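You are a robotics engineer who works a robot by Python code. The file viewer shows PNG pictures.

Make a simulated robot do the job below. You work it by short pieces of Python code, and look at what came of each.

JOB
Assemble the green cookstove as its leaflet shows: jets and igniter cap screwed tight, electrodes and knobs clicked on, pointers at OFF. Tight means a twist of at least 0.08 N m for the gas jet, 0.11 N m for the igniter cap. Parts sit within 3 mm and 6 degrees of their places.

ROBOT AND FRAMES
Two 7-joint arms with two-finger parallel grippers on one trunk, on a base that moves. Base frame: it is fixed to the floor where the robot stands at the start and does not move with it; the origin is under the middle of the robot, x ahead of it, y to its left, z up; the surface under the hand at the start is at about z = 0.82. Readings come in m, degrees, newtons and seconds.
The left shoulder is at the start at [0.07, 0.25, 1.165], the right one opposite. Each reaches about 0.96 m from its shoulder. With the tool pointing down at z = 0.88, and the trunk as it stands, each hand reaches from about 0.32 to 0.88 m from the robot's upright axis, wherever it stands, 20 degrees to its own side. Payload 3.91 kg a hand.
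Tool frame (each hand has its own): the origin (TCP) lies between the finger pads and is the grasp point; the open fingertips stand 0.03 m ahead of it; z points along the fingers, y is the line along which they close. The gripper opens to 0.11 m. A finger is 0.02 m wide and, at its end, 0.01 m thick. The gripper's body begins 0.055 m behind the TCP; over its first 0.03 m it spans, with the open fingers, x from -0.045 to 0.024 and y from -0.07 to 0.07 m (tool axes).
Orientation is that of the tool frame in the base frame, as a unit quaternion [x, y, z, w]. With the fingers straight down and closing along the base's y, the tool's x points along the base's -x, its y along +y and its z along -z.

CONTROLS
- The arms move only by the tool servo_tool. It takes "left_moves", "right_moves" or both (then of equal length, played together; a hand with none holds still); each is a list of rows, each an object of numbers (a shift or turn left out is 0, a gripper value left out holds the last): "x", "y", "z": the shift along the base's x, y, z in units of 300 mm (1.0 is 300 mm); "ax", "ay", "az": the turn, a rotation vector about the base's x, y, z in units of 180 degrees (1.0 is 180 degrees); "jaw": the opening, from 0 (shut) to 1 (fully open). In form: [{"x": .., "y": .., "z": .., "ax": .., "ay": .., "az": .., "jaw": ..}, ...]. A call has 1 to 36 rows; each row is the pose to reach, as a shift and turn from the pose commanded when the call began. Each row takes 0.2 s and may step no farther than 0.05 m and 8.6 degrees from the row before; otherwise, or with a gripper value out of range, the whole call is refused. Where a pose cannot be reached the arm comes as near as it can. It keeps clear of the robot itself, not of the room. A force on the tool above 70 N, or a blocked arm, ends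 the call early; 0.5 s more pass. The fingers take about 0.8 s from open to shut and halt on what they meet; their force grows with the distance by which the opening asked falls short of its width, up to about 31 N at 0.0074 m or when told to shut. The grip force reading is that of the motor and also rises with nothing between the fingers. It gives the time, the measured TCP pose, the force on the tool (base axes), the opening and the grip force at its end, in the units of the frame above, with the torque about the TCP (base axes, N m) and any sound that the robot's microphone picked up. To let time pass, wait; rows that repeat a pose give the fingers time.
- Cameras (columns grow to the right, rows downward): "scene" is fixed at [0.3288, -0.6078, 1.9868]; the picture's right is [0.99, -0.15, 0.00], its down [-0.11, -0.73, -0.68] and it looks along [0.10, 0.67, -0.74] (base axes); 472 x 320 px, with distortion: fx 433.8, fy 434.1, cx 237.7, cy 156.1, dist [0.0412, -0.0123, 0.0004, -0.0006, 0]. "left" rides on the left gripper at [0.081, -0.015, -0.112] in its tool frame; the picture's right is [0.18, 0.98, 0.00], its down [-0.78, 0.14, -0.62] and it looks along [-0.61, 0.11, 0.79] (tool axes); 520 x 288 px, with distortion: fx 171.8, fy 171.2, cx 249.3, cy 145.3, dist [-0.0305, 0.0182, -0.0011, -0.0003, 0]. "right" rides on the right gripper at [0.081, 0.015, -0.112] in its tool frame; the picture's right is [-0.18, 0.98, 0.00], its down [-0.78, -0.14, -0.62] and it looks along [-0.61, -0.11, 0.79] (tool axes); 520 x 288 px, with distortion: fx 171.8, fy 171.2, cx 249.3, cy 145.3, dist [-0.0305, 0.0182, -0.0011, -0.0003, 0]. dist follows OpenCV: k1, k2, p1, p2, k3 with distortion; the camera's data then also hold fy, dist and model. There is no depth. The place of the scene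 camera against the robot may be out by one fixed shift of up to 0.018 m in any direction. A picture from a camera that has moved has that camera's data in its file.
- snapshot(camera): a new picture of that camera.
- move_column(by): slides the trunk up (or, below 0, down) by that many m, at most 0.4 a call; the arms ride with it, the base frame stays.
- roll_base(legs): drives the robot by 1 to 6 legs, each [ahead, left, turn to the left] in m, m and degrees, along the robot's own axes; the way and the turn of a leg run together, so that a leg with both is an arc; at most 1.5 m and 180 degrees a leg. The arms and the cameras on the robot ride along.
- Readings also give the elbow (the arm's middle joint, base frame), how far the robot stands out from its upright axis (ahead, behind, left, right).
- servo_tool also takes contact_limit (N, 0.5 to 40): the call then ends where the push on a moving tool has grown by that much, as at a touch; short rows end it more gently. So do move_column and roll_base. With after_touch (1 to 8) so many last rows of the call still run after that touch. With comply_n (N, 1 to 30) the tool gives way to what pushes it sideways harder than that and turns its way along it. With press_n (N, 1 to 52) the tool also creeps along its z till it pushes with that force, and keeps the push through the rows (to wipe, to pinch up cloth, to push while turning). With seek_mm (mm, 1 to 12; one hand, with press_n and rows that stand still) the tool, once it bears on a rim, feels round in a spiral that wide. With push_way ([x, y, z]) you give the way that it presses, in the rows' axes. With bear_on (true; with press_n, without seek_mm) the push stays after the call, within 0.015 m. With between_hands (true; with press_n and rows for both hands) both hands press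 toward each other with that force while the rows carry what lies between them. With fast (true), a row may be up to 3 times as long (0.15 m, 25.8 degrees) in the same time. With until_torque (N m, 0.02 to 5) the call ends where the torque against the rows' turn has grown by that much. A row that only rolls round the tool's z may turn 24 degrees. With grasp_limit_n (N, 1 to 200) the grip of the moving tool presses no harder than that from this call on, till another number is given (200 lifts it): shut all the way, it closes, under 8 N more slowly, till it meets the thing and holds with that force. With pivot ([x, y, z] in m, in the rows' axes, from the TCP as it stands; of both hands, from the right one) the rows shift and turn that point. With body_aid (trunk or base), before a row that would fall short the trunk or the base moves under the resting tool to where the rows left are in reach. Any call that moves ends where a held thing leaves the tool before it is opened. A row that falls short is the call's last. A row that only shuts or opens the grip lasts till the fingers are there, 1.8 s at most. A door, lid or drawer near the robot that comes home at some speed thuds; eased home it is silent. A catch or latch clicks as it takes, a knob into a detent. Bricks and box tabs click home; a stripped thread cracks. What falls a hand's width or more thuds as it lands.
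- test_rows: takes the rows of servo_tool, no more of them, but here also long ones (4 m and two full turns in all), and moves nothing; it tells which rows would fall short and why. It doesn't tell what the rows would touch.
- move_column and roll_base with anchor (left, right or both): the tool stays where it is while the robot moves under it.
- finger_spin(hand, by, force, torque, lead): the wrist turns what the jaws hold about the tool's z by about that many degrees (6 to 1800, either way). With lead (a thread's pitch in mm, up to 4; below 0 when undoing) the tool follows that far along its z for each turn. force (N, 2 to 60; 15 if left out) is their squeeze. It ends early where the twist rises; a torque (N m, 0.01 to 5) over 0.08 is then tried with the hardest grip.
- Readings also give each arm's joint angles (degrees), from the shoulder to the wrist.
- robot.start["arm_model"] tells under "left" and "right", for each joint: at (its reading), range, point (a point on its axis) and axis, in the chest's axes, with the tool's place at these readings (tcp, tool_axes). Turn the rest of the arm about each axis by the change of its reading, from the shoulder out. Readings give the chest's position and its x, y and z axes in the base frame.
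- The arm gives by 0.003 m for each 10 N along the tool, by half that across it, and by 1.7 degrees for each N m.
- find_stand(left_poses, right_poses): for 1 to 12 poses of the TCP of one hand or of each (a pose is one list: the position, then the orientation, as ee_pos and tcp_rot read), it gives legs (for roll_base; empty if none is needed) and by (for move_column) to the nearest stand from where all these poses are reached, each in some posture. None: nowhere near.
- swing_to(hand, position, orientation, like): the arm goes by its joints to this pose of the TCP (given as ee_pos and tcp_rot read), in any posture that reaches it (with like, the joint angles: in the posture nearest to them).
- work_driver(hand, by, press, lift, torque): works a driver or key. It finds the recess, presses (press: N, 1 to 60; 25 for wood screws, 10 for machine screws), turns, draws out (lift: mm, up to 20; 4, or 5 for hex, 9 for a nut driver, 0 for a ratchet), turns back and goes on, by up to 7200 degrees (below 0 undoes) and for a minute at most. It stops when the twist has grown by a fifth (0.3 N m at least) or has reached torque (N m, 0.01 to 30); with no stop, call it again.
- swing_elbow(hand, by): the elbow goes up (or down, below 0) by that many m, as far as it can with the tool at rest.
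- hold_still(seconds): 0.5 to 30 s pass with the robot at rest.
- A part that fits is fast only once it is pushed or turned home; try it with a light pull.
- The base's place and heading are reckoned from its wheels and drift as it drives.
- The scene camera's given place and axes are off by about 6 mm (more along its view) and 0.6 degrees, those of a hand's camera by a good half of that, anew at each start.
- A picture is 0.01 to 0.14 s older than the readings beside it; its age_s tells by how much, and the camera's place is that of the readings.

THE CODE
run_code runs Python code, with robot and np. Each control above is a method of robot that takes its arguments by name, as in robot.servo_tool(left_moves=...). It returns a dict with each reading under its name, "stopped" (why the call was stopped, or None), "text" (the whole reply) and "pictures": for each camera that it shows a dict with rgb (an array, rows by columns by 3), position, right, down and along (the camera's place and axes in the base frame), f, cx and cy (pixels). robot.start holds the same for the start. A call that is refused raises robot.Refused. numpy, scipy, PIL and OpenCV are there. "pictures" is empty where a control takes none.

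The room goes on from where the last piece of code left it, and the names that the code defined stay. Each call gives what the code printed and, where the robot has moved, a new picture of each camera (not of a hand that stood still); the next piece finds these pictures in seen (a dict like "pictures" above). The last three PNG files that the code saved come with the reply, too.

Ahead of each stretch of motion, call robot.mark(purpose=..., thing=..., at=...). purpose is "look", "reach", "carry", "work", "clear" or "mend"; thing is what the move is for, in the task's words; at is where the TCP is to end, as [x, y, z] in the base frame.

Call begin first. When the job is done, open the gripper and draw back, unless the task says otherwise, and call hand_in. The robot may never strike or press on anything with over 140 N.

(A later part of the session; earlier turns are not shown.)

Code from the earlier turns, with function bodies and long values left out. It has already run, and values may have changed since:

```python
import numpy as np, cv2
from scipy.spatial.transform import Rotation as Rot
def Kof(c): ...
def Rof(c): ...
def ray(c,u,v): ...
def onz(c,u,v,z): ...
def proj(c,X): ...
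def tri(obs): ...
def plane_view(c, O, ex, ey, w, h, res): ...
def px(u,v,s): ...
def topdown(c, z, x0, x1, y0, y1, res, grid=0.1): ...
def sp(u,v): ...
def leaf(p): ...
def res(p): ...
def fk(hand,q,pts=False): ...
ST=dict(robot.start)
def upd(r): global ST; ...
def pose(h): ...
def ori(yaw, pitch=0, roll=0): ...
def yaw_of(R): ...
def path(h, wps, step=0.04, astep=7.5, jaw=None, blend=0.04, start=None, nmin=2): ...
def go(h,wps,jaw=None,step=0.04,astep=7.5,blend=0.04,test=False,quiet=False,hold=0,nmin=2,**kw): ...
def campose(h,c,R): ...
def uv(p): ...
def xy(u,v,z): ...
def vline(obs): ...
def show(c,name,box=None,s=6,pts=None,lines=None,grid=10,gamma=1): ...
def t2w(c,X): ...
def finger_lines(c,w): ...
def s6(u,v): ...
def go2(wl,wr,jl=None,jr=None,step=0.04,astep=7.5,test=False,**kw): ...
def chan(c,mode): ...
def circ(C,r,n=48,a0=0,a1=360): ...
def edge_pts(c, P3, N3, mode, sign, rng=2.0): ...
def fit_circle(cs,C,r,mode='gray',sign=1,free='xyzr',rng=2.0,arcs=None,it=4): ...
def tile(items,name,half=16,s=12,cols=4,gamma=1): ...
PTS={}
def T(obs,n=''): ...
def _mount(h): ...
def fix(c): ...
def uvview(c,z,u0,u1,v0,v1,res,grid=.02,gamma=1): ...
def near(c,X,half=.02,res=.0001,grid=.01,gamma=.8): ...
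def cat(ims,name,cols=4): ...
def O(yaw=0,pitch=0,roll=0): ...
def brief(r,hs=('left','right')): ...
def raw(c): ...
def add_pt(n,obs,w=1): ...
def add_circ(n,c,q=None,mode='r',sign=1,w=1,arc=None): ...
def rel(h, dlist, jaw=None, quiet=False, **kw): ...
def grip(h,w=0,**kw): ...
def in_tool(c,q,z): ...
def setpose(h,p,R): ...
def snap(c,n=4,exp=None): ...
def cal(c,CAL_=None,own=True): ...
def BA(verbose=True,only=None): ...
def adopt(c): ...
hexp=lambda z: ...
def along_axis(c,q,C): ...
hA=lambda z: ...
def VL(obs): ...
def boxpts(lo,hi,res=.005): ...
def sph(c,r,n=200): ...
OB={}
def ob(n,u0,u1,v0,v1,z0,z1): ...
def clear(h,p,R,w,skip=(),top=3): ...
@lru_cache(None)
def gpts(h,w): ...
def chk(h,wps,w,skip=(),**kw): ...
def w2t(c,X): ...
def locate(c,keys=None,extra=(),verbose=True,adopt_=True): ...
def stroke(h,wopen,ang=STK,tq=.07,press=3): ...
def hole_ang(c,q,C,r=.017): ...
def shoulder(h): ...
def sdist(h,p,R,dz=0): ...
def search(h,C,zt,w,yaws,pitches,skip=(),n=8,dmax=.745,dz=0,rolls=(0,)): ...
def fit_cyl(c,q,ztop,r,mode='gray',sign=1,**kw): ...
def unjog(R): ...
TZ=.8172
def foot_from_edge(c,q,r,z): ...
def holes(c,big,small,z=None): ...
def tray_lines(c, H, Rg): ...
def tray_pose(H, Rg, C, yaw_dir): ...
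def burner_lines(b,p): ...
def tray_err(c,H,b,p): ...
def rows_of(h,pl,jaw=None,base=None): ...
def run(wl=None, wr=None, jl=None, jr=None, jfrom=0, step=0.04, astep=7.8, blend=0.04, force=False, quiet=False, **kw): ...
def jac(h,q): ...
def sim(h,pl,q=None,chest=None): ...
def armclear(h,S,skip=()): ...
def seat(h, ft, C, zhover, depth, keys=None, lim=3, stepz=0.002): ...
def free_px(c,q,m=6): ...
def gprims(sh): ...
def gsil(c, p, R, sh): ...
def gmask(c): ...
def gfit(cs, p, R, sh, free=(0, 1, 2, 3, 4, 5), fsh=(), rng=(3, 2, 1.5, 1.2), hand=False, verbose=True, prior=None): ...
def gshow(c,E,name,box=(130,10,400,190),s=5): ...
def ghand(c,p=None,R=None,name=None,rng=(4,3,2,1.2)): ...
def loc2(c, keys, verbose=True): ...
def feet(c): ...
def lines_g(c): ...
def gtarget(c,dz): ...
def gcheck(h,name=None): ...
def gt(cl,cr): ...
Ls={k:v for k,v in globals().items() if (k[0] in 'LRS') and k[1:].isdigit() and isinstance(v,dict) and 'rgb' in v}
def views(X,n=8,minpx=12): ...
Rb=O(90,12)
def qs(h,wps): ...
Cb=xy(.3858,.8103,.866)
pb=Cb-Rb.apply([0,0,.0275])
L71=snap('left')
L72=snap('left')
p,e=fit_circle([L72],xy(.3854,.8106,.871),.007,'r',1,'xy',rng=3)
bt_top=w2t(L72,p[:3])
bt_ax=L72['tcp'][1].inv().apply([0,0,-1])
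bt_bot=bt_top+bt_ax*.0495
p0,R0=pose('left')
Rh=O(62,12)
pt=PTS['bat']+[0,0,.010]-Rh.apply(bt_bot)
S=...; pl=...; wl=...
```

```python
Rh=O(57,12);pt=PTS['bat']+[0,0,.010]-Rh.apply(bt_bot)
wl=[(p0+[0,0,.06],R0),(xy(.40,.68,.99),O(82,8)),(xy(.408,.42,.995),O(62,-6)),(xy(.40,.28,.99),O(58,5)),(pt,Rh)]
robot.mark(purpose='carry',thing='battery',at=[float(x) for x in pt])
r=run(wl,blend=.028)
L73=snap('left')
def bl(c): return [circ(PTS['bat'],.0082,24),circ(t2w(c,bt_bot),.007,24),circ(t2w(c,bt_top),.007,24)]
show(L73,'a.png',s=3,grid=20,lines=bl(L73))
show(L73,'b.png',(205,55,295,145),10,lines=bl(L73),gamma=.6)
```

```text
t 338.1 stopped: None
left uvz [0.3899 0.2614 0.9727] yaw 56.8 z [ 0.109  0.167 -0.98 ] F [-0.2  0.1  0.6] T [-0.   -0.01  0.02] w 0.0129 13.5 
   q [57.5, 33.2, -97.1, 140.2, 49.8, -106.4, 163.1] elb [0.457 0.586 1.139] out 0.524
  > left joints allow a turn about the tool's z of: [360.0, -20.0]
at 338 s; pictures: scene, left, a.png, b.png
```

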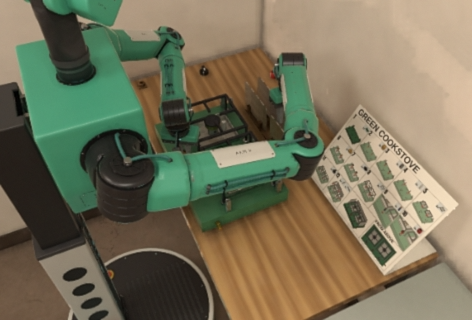

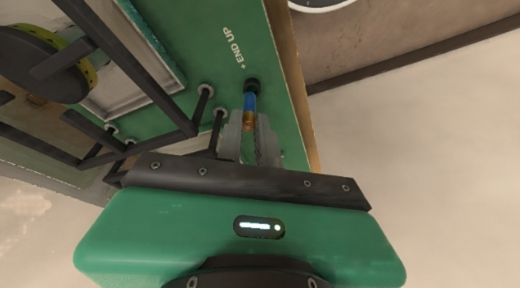

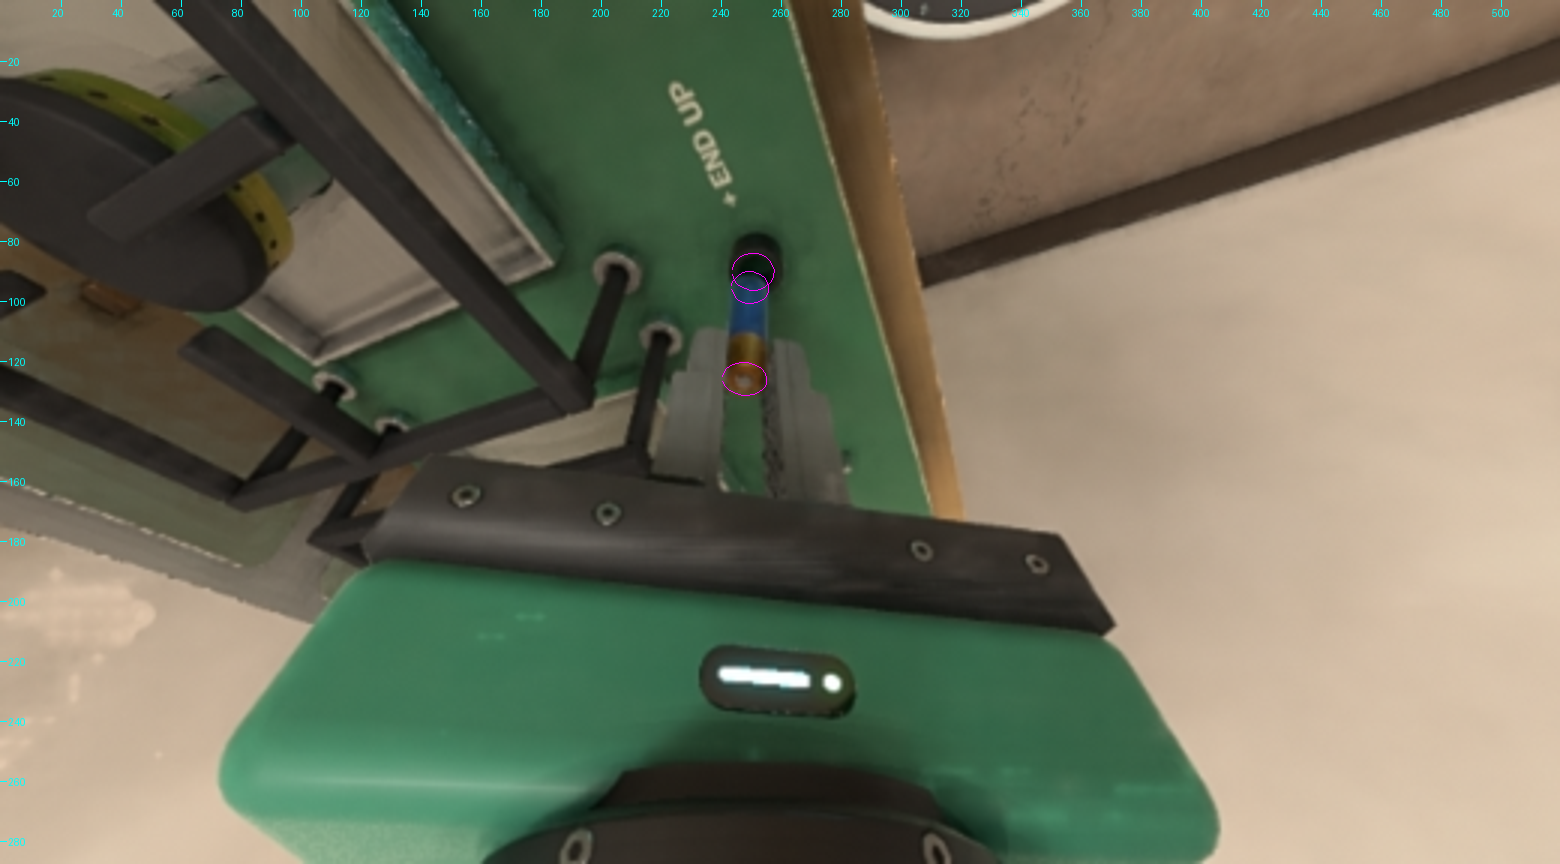

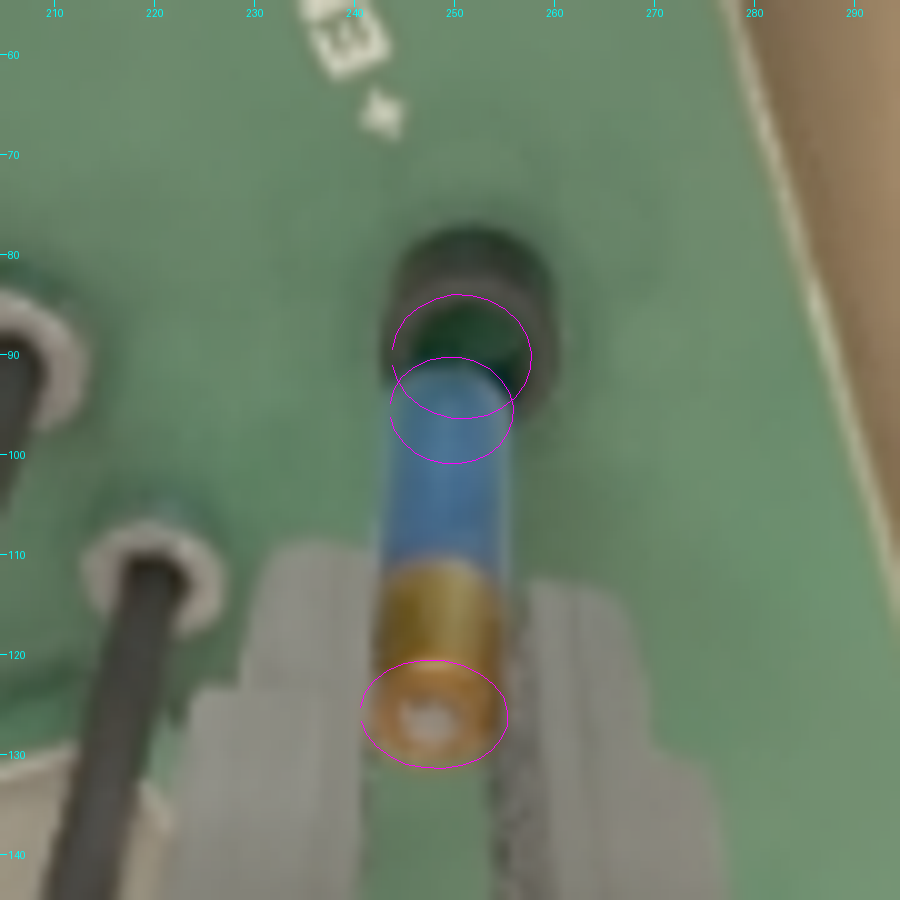

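```python
L73=loc2(L73,['s6','s7','s3'])
print(uv(t2w(L73,bt_bot)-PTS['bat'])*1000, uv(L73['tcp'][1].apply(bt_ax)))
ln=bl(L73)+[circ(PTS['bat'],.011,24),circ(PTS['bat']-[0,0,.0132],.011,24)]
a=show(L73,None,(234,70,268,104),24,lines=ln,gamma=.45,grid=5);b=show(L73,None,(234,70,268,104),24,gamma=.45,grid=5);cat([a,b],'a.png',2)
cs=[cal(Ls[k]) for k in('L11','L17','L16','L15','L14')]
p,e=fit_circle(cs,PTS['bat'],.008,'r',-1,'xyzr');print(uv(p[:3]),p[3],e)
p,e=fit_circle(cs+[L73],PTS['bat'],.008,'r',-1,'xyzr',arcs=[(0,360)]*5+[(150,350)]);print(uv(p[:3]),p[3],e)
```

```text
loc2 [34, 33, 30] shift [ 0.3 -0.8 -0.3] rot [-0.01  0.01  0.07] rms 0.20
[ 1.1524 -0.8452 10.3032] [-0.0057 -0.0142 -0.9999]
[0.3908 0.2657 0.8896] 0.007417011531754166 0.35
[0.3908 0.2656 0.8896] 0.007403283802736383 0.35
at 338 s; pictures: a.png
```

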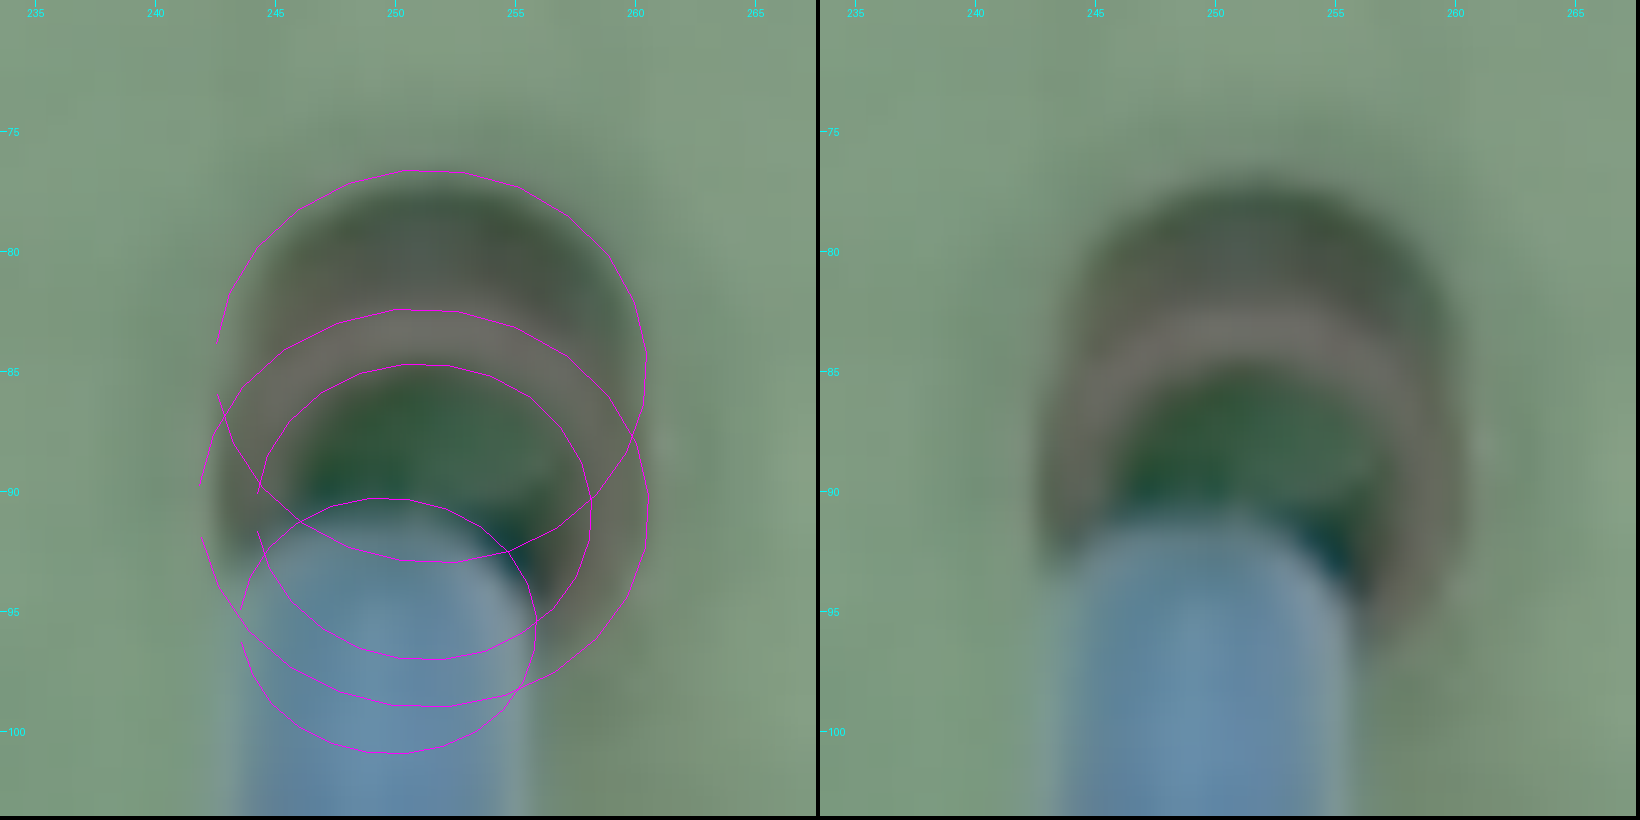

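```python
HB=xy(.3912,.2660,.8897);bt_bot2=bt_bot+[-.0004,-.0003,0]
def level(R,ax_t):
    a=R.apply(ax_t);w=np.cross(a,[0,0,-1]);return Rot.from_rotvec(w)*R
R1=level(L73['tcp'][1],bt_ax);p1=HB+[0,0,.002]-R1.apply(bt_bot2)
robot.mark(purpose='carry',thing='battery',at=[float(x) for x in p1-[0,0,.04]])
r=run([(p1,R1)],step=.005,astep=1)
L74=loc2(snap('left'),['s6','s7','s3'])
print(uv(t2w(L74,bt_bot2)-HB)*1000, uv(L74['tcp'][1].apply(bt_ax)))
def hb(c,name='a.png'):
    ln=[circ(HB,.0075,24),circ(t2w(c,bt_bot2),.007,24),circ(HB,.0107,24),circ(HB-[0,0,.013],.0107,24)];q=proj(c,HB)[0];b=(q[0]-17,q[1]-18,q[0]+17,q[1]+16)
    cat([show(c,None,b,22,lines=ln,gamma=.45,grid=5),show(c,None,b,22,gamma=.45,grid=5)],name,2)
hb(L74)
```

```text
t 339.1 stopped: None
left uvz [0.3871 0.2609 0.9636] yaw 56.8 z [ 0.116  0.182 -0.976] F [-0.8  0.1 -0.3] T [-0.05 -0.01  0.  ] w 0.0129 13.1 
   q [56.7, 32.6, -98.4, 139.4, 48.2, -106.9, 163.4] elb [0.455 0.584 1.132] out 0.521
  > left joints allow a turn about the tool's z of: [360.0, -10.0]
loc2 [35, 33, 23] shift [ 0.4 -0.6 -0.4] rot [-0.    0.01  0.05] rms 0.16
[-0.0147 -0.2292  2.0364] [ 0.0011  0.0021 -1.    ]
at 339 s; pictures: scene, left, a.png
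```

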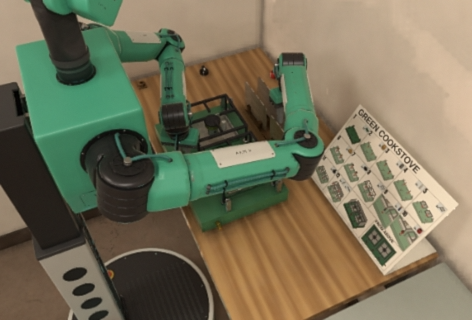

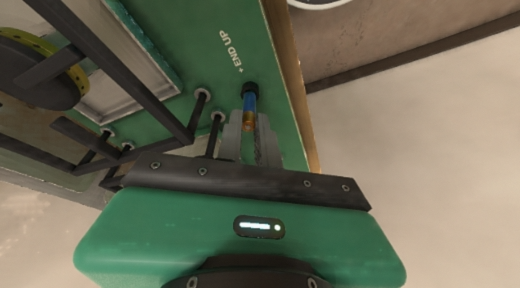

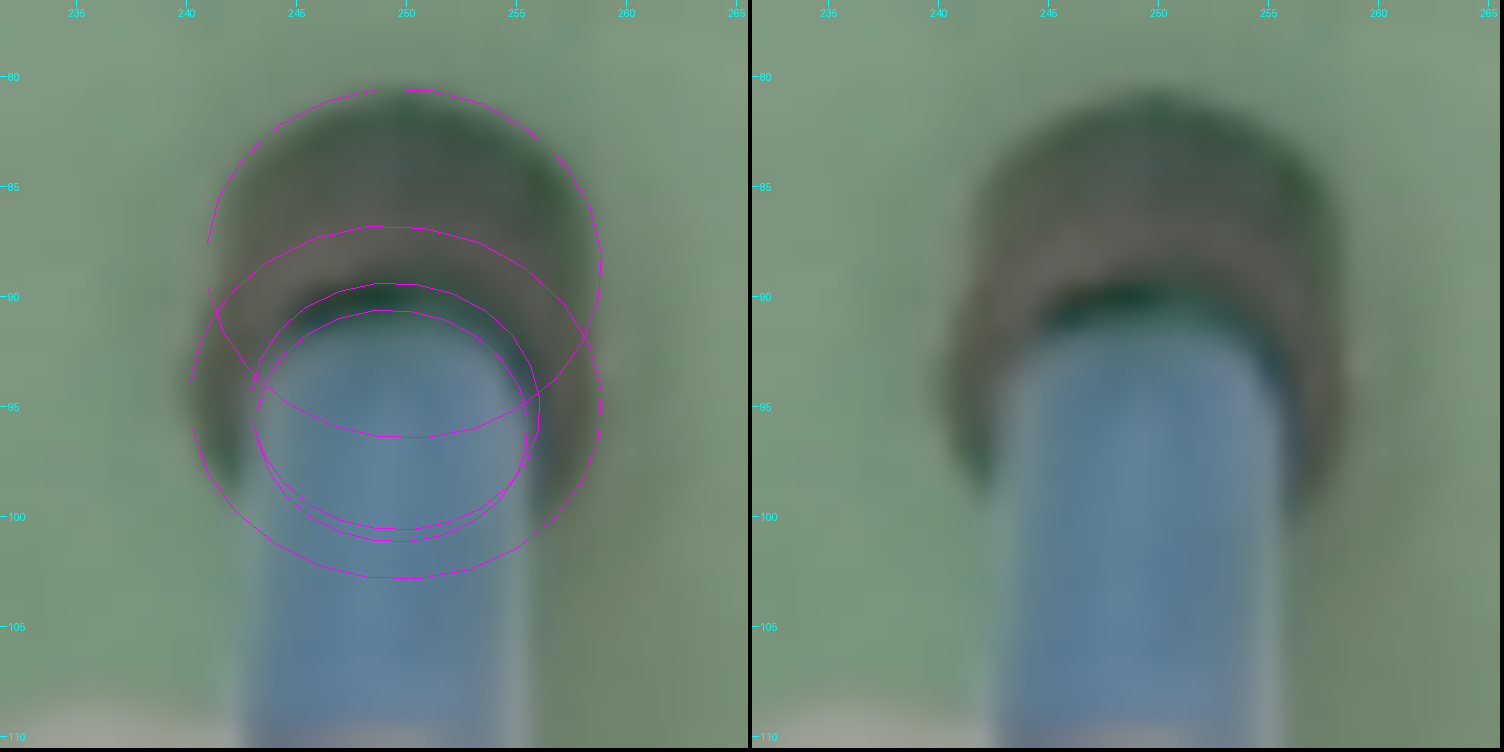

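```python
print(clear('left',pose('left')[0]-[0,0,.042],pose('left')[1],.03))
zs=[.002,.004,.006,.009,.013,.018,.023,.028,.032,.035,.037,.039,.041,.043]
r=rel('left',[(0,.0002,-z) for z in zs],contact_limit=3)
L75=loc2(snap('left'),['s6','s7','s3'])
print(uv(t2w(L75,bt_bot2)),uv(t2w(L75,bt_top)),uv(t2w(L75,[0,0,.0325])))
hb(L75)
```

```text
[(0.0107, 'tips', 'stove'), (0.0182, 'rail', 'gR'), (0.02, 'fing', 'gR')]
t 342.5 stopped: stopped in row 14 (left hand): the force on the tool changed by as much as was asked; the commanded pose now lies on the row's line, as far along as the tool got
left uvz [0.3867 0.2611 0.9227] yaw 56.8 z [ 0.117  0.18  -0.977] F [ 0.6 -0.4 -0.4] T [ 0.01 -0.03 -0.01] w 0.0129 13.5 
   q [54.2, 33.2, -102.1, 135.5, 42.5, -102.7, 161.7] elb [0.442 0.587 1.122] out 0.527
  > left joints allow a turn about the tool's z of: [360.0, -30.0]
  > stopped in row 14 (left hand): the force on the tool changed by as much as was asked; the commanded pose now lies on the row's line, as far along as the tool got
loc2 [35, 37, 30] shift [ 0.8 -0.9  0.4] rot [-0.   -0.03  0.06] rms 0.22
[0.3909 0.2665 0.8517] [0.3903 0.2663 0.9011] [0.3907 0.2666 0.8914]
at 342 s; pictures: scene, left, a.png
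```

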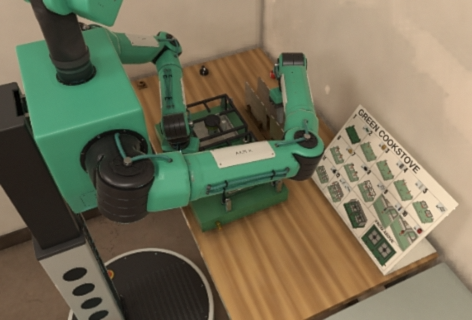

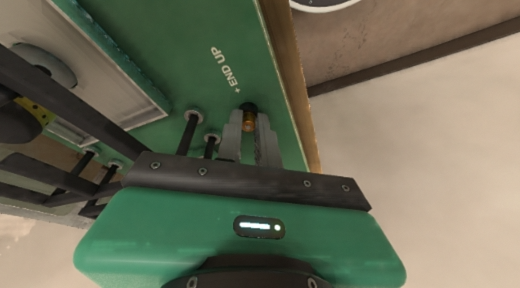

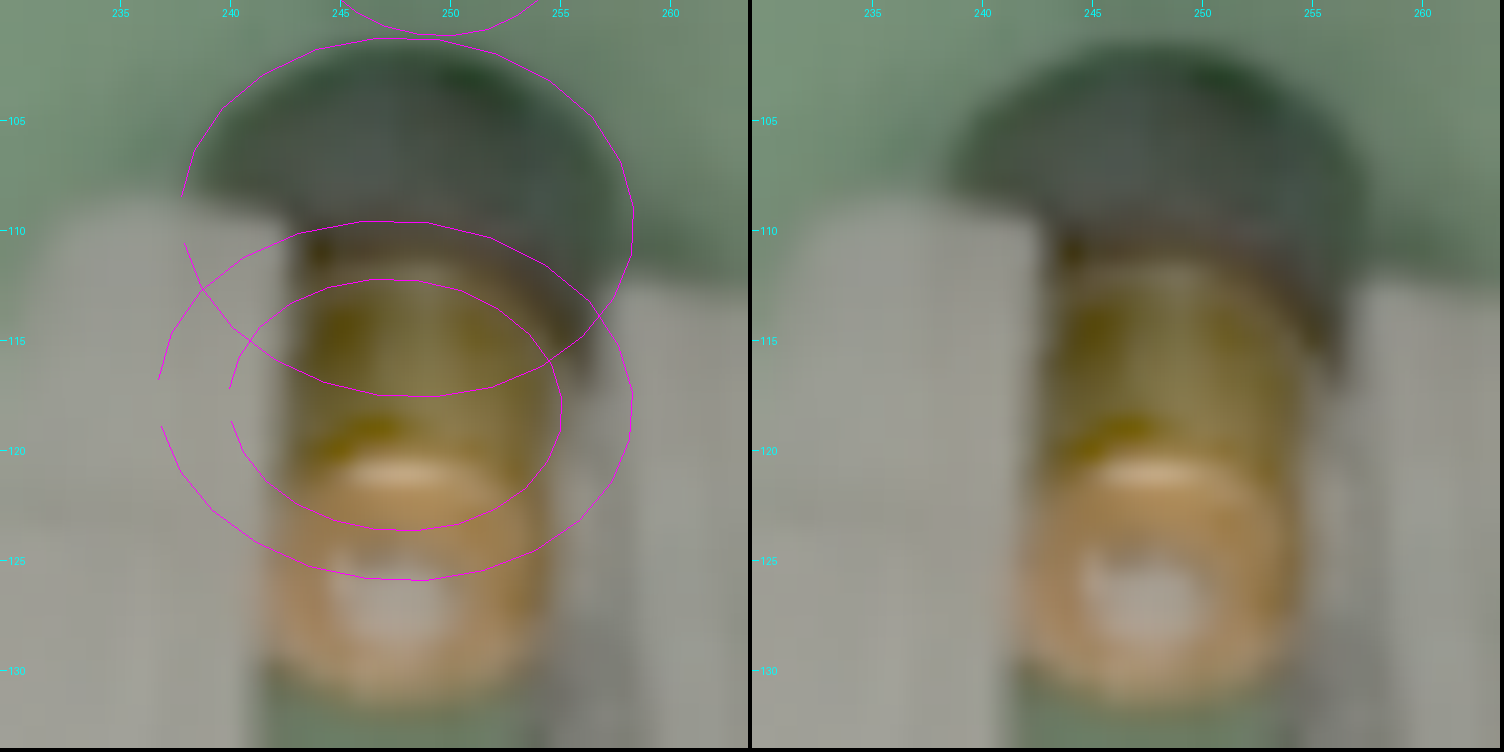

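```python
robot.mark(purpose='clear',thing='battery',at=[float(x) for x in pose('left')[0]])
r=grip('left',.024)
L76=loc2(snap('left'),['s6','s7','s3']);hb(L76)
cs=[cal(Ls[k]) for k in('L48','L50','L51')]
C=xy(.9176,.6378,.843)
def cyl(C,r,z0,z1): return [circ(np.r_[C[:2],z],r,32) for z in(z0,z1)]
ln=cyl(C,.014,TZ,.843)+[circ(np.r_[C[:2],.846],.008,24)]
cat([show(cs[0],None,(55,0,130,75),8,lines=ln),show(cs[1],None,(420,125,460,165),15,lines=ln),show(cs[2],None,(425,132,465,172),15,lines=ln)],'b.png',3)
```

```text
t 343.2 stopped: None
left uvz [0.3863 0.2604 0.9241] yaw 56.8 z [ 0.117  0.18  -0.977] F [0.  0.4 0. ] T [0.04 0.01 0.02] w 0.0238 0.1 
   q [54.2, 33.0, -101.9, 135.4, 42.6, -102.7, 161.7] elb [0.446 0.585 1.12 ] out 0.526
  > left joints allow a turn about the tool's z of: [360.0, -30.0]
loc2 [20, 35, 30] shift [ 0.5 -1.2 -0.2] rot [-0.01 -0.02  0.14] rms 0.21
at 343 s; pictures: scene, left, a.png, b.png
```

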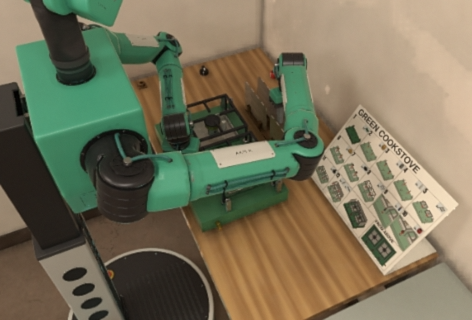

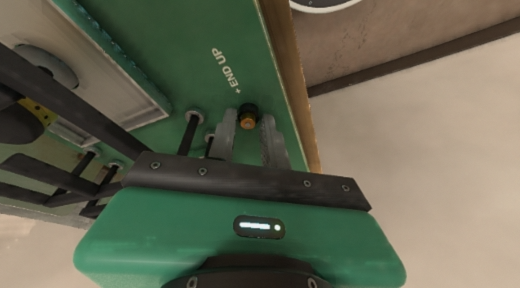

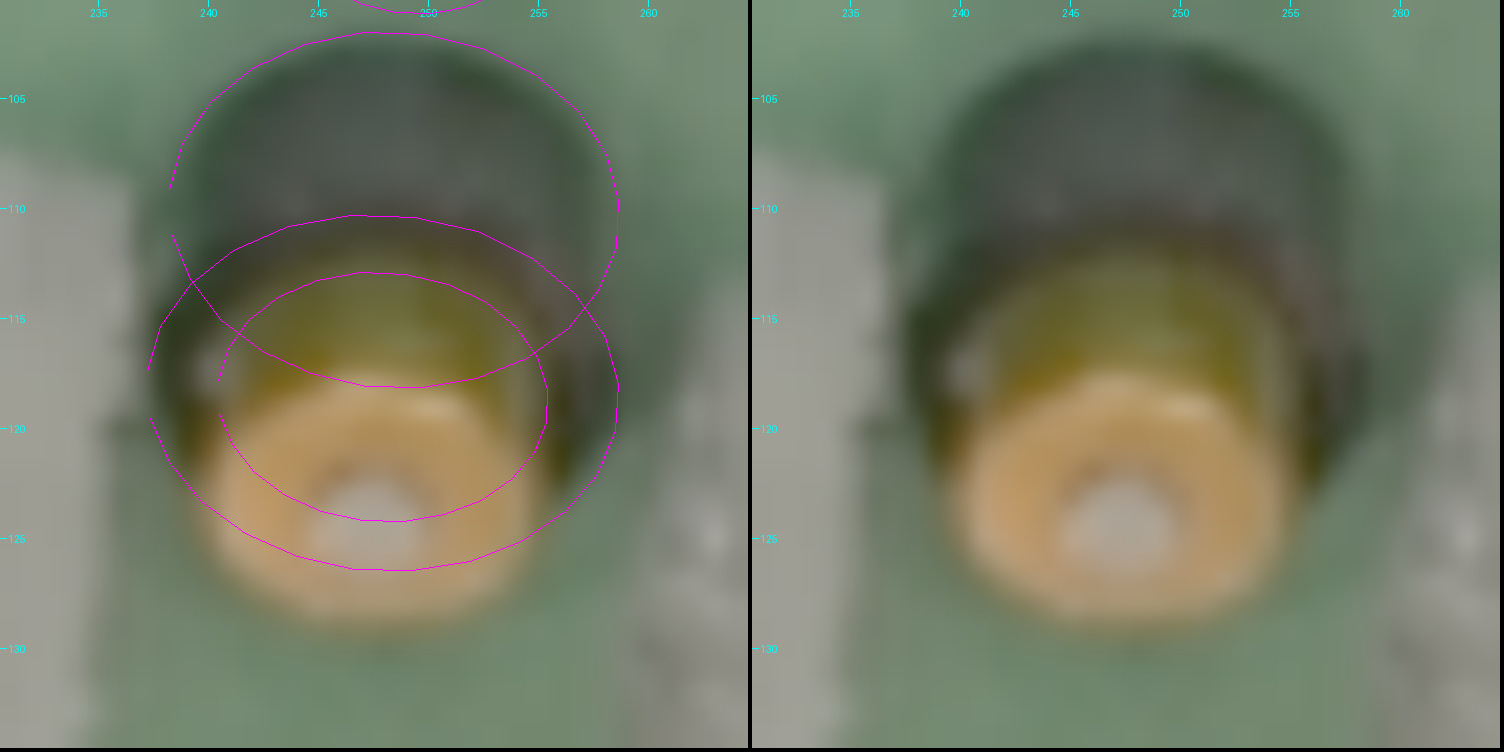

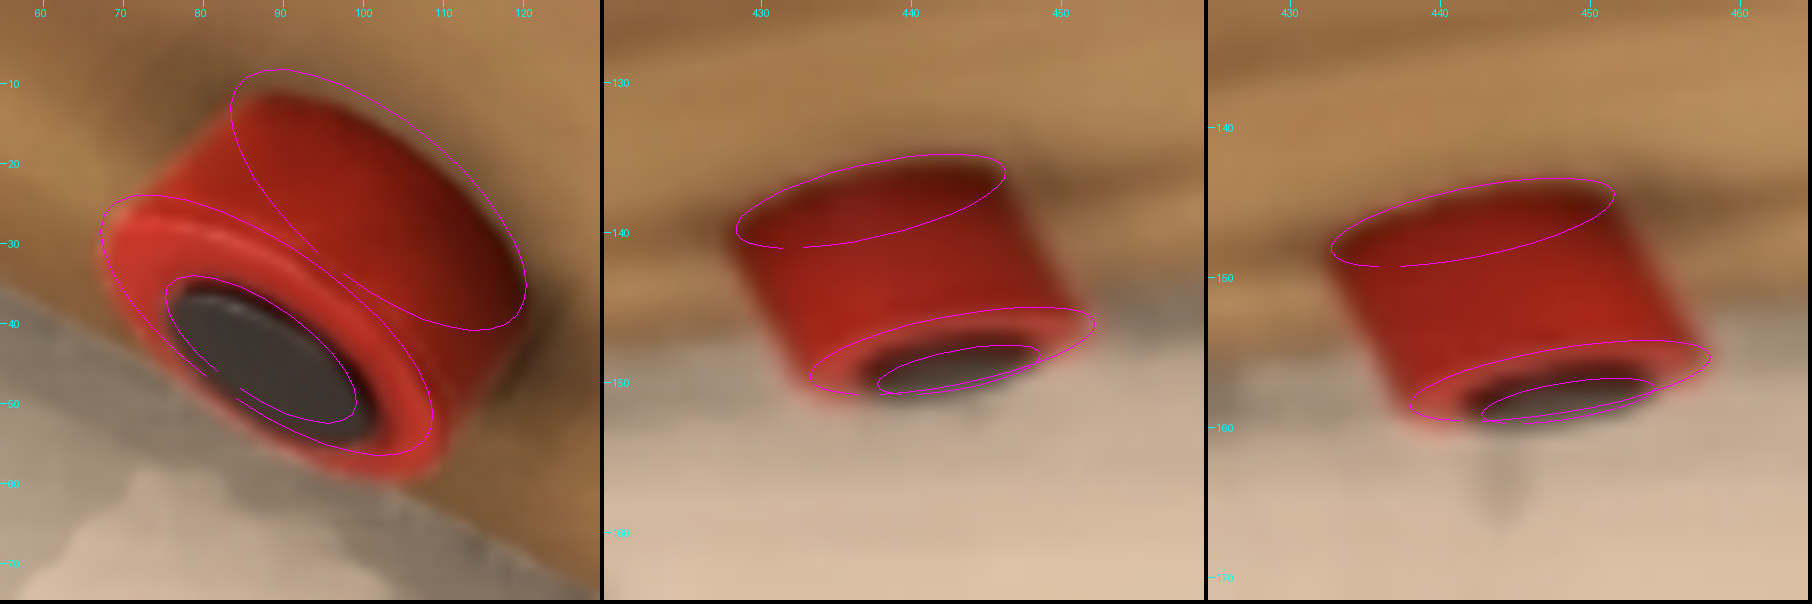

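```python
OB.pop('batt',None);ob('stand',.365,.407,.79,.831,.8,.836)
ob('knobB',.898,.938,.503,.545,.8,.848);ob('knobA',.636,.677,.765,.806,.8,.847)
Cc=xy(.92,.6385,.833)
search('left',Cc,.026,.045,range(-10,41,10),[25,28,30,32,34,36],skip=('red',),n=10,dmax=.757)
print()
search('left',xy(.3912,.266,.903),.026,.038,range(-120,91,15),[32],n=14)
for pit in(28,30,32,34):
    Rc_=O(19,pit);pc=Cc-Rc_.apply([0,0,.026]);p0,R0=pose('left')
    wl=[(p0+[0,0,.03],O(57,6)),(xy(.43,.27,1.02),O(45,-5)),(xy(.56,.45,1.04),O(30,10)),(pc+xy(-.05,-.017,.09),Rc_),(pc,Rc_)]
    print(pit,sdist('left',pc,Rc_));go('left',wl,test=True)
```

```text
(0.0328, 0, 32, 0, np.float64(0.755), [(0.0328, 'tips', 'wallB'), (0.0452, 'fing', 'wallB'), (0.0498, 'box', 'wallB')])
(0.0328, 0, 34, 0, np.float64(0.751), [(0.0328, 'tips', 'wallB'), (0.0459, 'fing', 'wallB'), (0.053, 'box', 'wallB')])
(0.0328, 0, 36, 0, np.float64(0.748), [(0.0328, 'tips', 'wallB'), (0.0467, 'fing', 'wallB'), (0.055, 'fing', 'knobB')])
(0.0274, 10, 30, 0, np.float64(0.754), [(0.0274, 'tips', 'wallB'), (0.0378, 'fing', 'wallB'), (0.0413, 'box', 'wallB')])
(0.0274, 10, 32, 0, np.float64(0.75), [(0.0274, 'tips', 'wallB'), (0.0385, 'fing', 'wallB'), (0.0445, 'box', 'wallB')])
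(0.0273, 10, 34, 0, np.float64(0.746), [(0.0273, 'tips', 'wallB'), (0.0392, 'fing', 'wallB'), (0.0477, 'box', 'wallB')])
(0.0273, 10, 36, 0, np.float64(0.742), [(0.0273, 'tips', 'wallB'), (0.04, 'fing', 'wallB'), (0.0492, 'cam', 'back')])
(0.0225, 20, 30, 0, np.float64(0.753), [(0.0225, 'tips', 'wallB'), (0.0227, 'cam', 'back'), (0.0313, 'fing', 'wallB')])
(0.0221, 20, 32, 0, np.float64(0.749), [(0.0221, 'cam', 'back'), (0.0224, 'tips', 'wallB'), (0.032, 'fing', 'wallB')])
(0.0218, 20, 34, 0, np.float64(0.745), [(0.0218, 'cam', 'back'), (0.0224, 'tips', 'wallB'), (0.0327, 'fing', 'wallB')])

(0.0158, -60, 32, 0, np.float64(0.293), [(0.0158, 'tips', 'stove'), (0.0181, 'fing', 'gL'), (0.0193, 'tips', 'gL')])
(0.0158, -45, 32, 0, np.float64(0.282), [(0.0158, 'tips', 'stove'), (0.0192, 'tips', 'gL'), (0.0237, 'fing', 'gL')])
(0.0158, -30, 32, 0, np.float64(0.277), [(0.0158, 'tips', 'stove'), (0.0232, 'tips', 'gL'), (0.031, 'fing', 'gL')])
(0.0158, -15, 32, 0, np.float64(0.279), [(0.0158, 'tips', 'stove'), (0.029, 'tips', 'gL'), (0.0364, 'fing', 'stove')])
(0.0158, 0, 32, 0, np.float64(0.288), [(0.0158, 'tips', 'stove'), (0.0361, 'tips', 'gL'), (0.0364, 'fing', 'stove')])
(0.0158, 15, 32, 0, np.float64(0.303), [(0.0158, 'tips', 'stove'), (0.0295, 'tips', 'gR'), (0.0364, 'fing', 'stove')])
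(0.0158, 30, 32, 0, np.float64(0.322), [(0.0158, 'tips', 'stove'), (0.0237, 'tips', 'gR'), (0.0315, 'fing', 'gR')])
(0.0158, 45, 32, 0, np.float64(0.342), [(0.0158, 'tips', 'stove'), (0.0197, 'tips', 'gR'), (0.0242, 'fing', 'gR')])
(0.0158, 60, 32, 0, np.float64(0.364), [(0.0158, 'tips', 'stove'), (0.0186, 'fing', 'gR'), (0.0198, 'tips', 'gR')])
(0.0121, 75, 32, 0, np.float64(0.384), [(0.0121, 'rail', 'gR'), (0.0155, 'fing', 'gR'), (0.0158, 'tips', 'stove')])
(0.0117, -75, 32, 0, np.float64(0.309), [(0.0117, 'rail', 'gL'), (0.015, 'fing', 'gL'), (0.0158, 'tips', 'stove')])
(-0.0019, -105, 32, 0, np.float64(0.35), [(-0.0019, 'rail', 'gL'), (0.0023, 'fing', 'gL'), (0.0063, 'cam', 'gL')])
(-0.0019, -90, 32, 0, np.float64(0.329), [(-0.0019, 'rail', 'gL'), (0.0129, 'body', 'gL'), (0.0133, 'fing', 'gL')])
(-0.0019, 90, 32, 0, np.float64(0.402), [(-0.0019, 'rail', 'gR'), (0.0129, 'body', 'gR'), (0.0138, 'fing', 'gR')])
28 0.7574226207428304
22 every row is in reach
30 0.7528533618508796
22 every row is in reach
32 0.748546111295047
22 every row is in reach
34 0.7445107079104107
22 every row is in reach
at 343 s; pictures: scene
```

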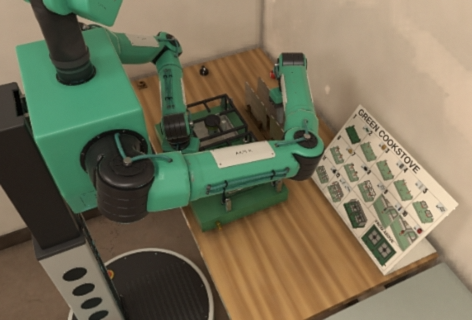

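```python
Rc_=O(8,29);pc=Cc-Rc_.apply([0,0,.026]);p0,R0=pose('left')
wl=[(p0+[0,0,.035],O(57,8)),(xy(.415,.275,1.015),O(48,-6)),(xy(.54,.46,1.03),O(30,6)),(xy(.78,.62,.98),O(10,27)),(pc+xy(-.022,-.003,.042),Rc_)]
pl=chk('left',wl,.045,blend=.035);S=sim('left',pl);print(armclear('left',S),S[-1][0].round(),min(sdist('left',*x) for x in pl))
robot.mark(purpose='reach',thing='igniter cap',at=[float(x) for x in wl[-1][0]])
r=run(wl,jl=.045,jfrom=5,blend=.035)
L77=snap('left');ln=cyl(Cc,.0145,TZ,.8435)+[circ(np.r_[Cc[:2],.846],.0085,24)]
show(L77,'a.png',s=3,grid=20);show(L77,'b.png',(205,55,295,145),10,lines=ln)
```

```text
21 rows; min clearance [(0.0071, 'tips', 'gR', 2), (0.0084, 'tips', 'red', 20), (0.0102, 'fing', 'gR', 1)]
[(0.041, 'elbow', 'wallL', 9), (0.041, 'elbow', 'wallL', 10)] [ 65.  42. -85.  48.  74. -41.  20.] 0.30135811388696204
t 348.4 stopped: None
left uvz [0.8856 0.6353 0.8972] yaw 8.0 z [ 0.484  0.069 -0.873] F [-0.1  0.   0. ] T [-0.02 -0.03 -0.01] w 0.0448 0.0 
   q [65.0, 43.4, -83.9, 50.5, 71.8, -41.7, 21.6] elb [0.441 0.642 1.2  ] out 0.585
  > left joints allow a turn about the tool's z of: [190.0, -160.0]
at 348 s; pictures: scene, left, a.png, b.png
```

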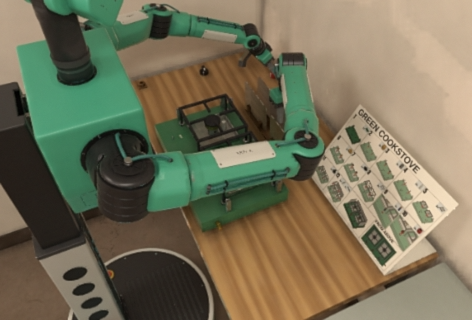

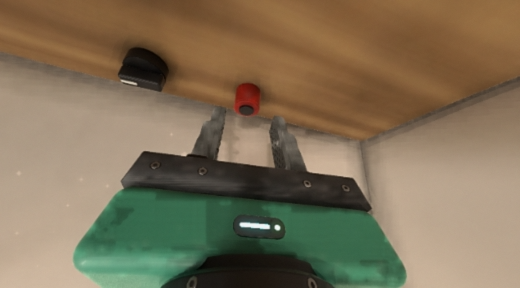

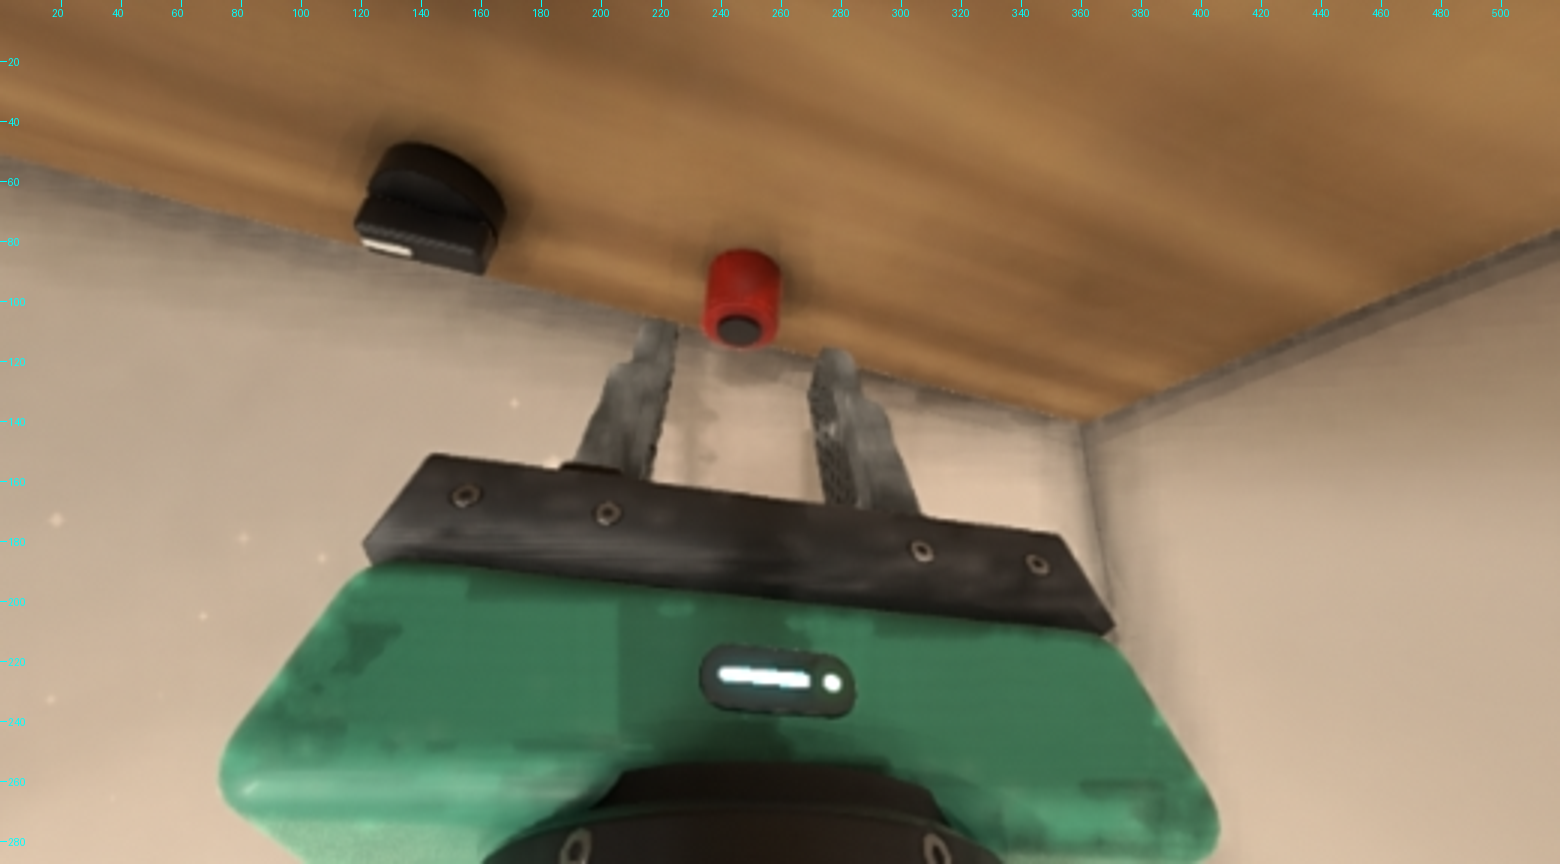

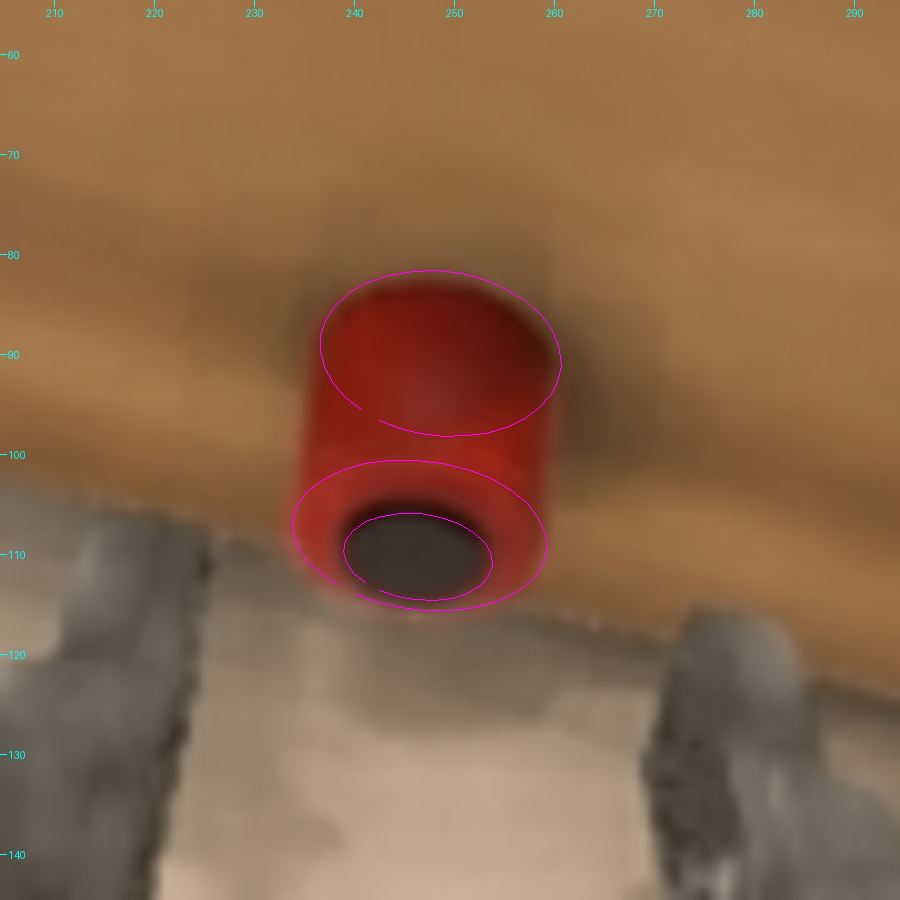

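```python
cs=[L77,cal(Ls['L48'])]
p,e=fit_circle(cs,np.r_[Cc[:2],.846],.0085,'r',-1,'xyzr');print('button',uv(p[:3]),p[3],e)
p2,e=fit_circle([L77],np.r_[Cc[:2],.8455],.0088,'r',-1,'xy');print('button',uv(p2[:3]),e)
for q in((20,57),(100,76),(200,101),(300,125),(363,140),(440,109),(500,85)): print(q,uv(onz(L77,*q,TZ)).round(4))
Cc=xy(.9207,.6383,.833);pc=Cc-Rc_.apply([0,0,.026])
robot.mark(purpose='reach',thing='igniter cap',at=[float(x) for x in pc])
r=run([(pc,Rc_)],step=.02)
L78=snap('left');ln=cyl(Cc,.0145,TZ,.8435)+[circ(np.r_[Cc[:2],.846],.0085,24)]
show(L78,'a.png',(205,75,295,165),10,lines=ln)
p2,e=fit_circle([L78],np.r_[Cc[:2],.8455],.0088,'r',-1,'xy');print('button',uv(p2[:3]),e,w2t(L78,np.r_[p2[:2],.833]))
```

```text
button [0.9207 0.6382 0.8446] 0.009453561744778011 0.47
button [0.9189 0.6378 0.8455] 0.3
(20, 57) [0.9684 0.3914 0.8172]
(100, 76) [0.9652 0.4645 0.8172]
(200, 101) [0.9661 0.5829 0.8172]
(300, 125) [0.9643 0.7364 0.8172]
(363, 140) [0.9619 0.8599 0.8172]
(440, 109) [0.8605 0.8639 0.8172]
(500, 85) [0.8194 0.8637 0.8172]
t 350.4 stopped: None
left uvz [0.9072 0.6375 0.8559] yaw 7.9 z [ 0.484  0.066 -0.873] F [0.8 0.1 0.1] T [ 0.   -0.02 -0.01] w 0.0448 0.1 
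   q [62.5, 34.2, -80.3, 33.1, 77.7, -38.4, 9.3] elb [0.47  0.594 1.171] out 0.557
  > left joints allow a turn about the tool's z of: [180.0, -160.0]
button [0.9209 0.6387 0.8455] 0.23 [-0.     -0.0009  0.0267]
at 350 s; pictures: scene, left, a.png
```

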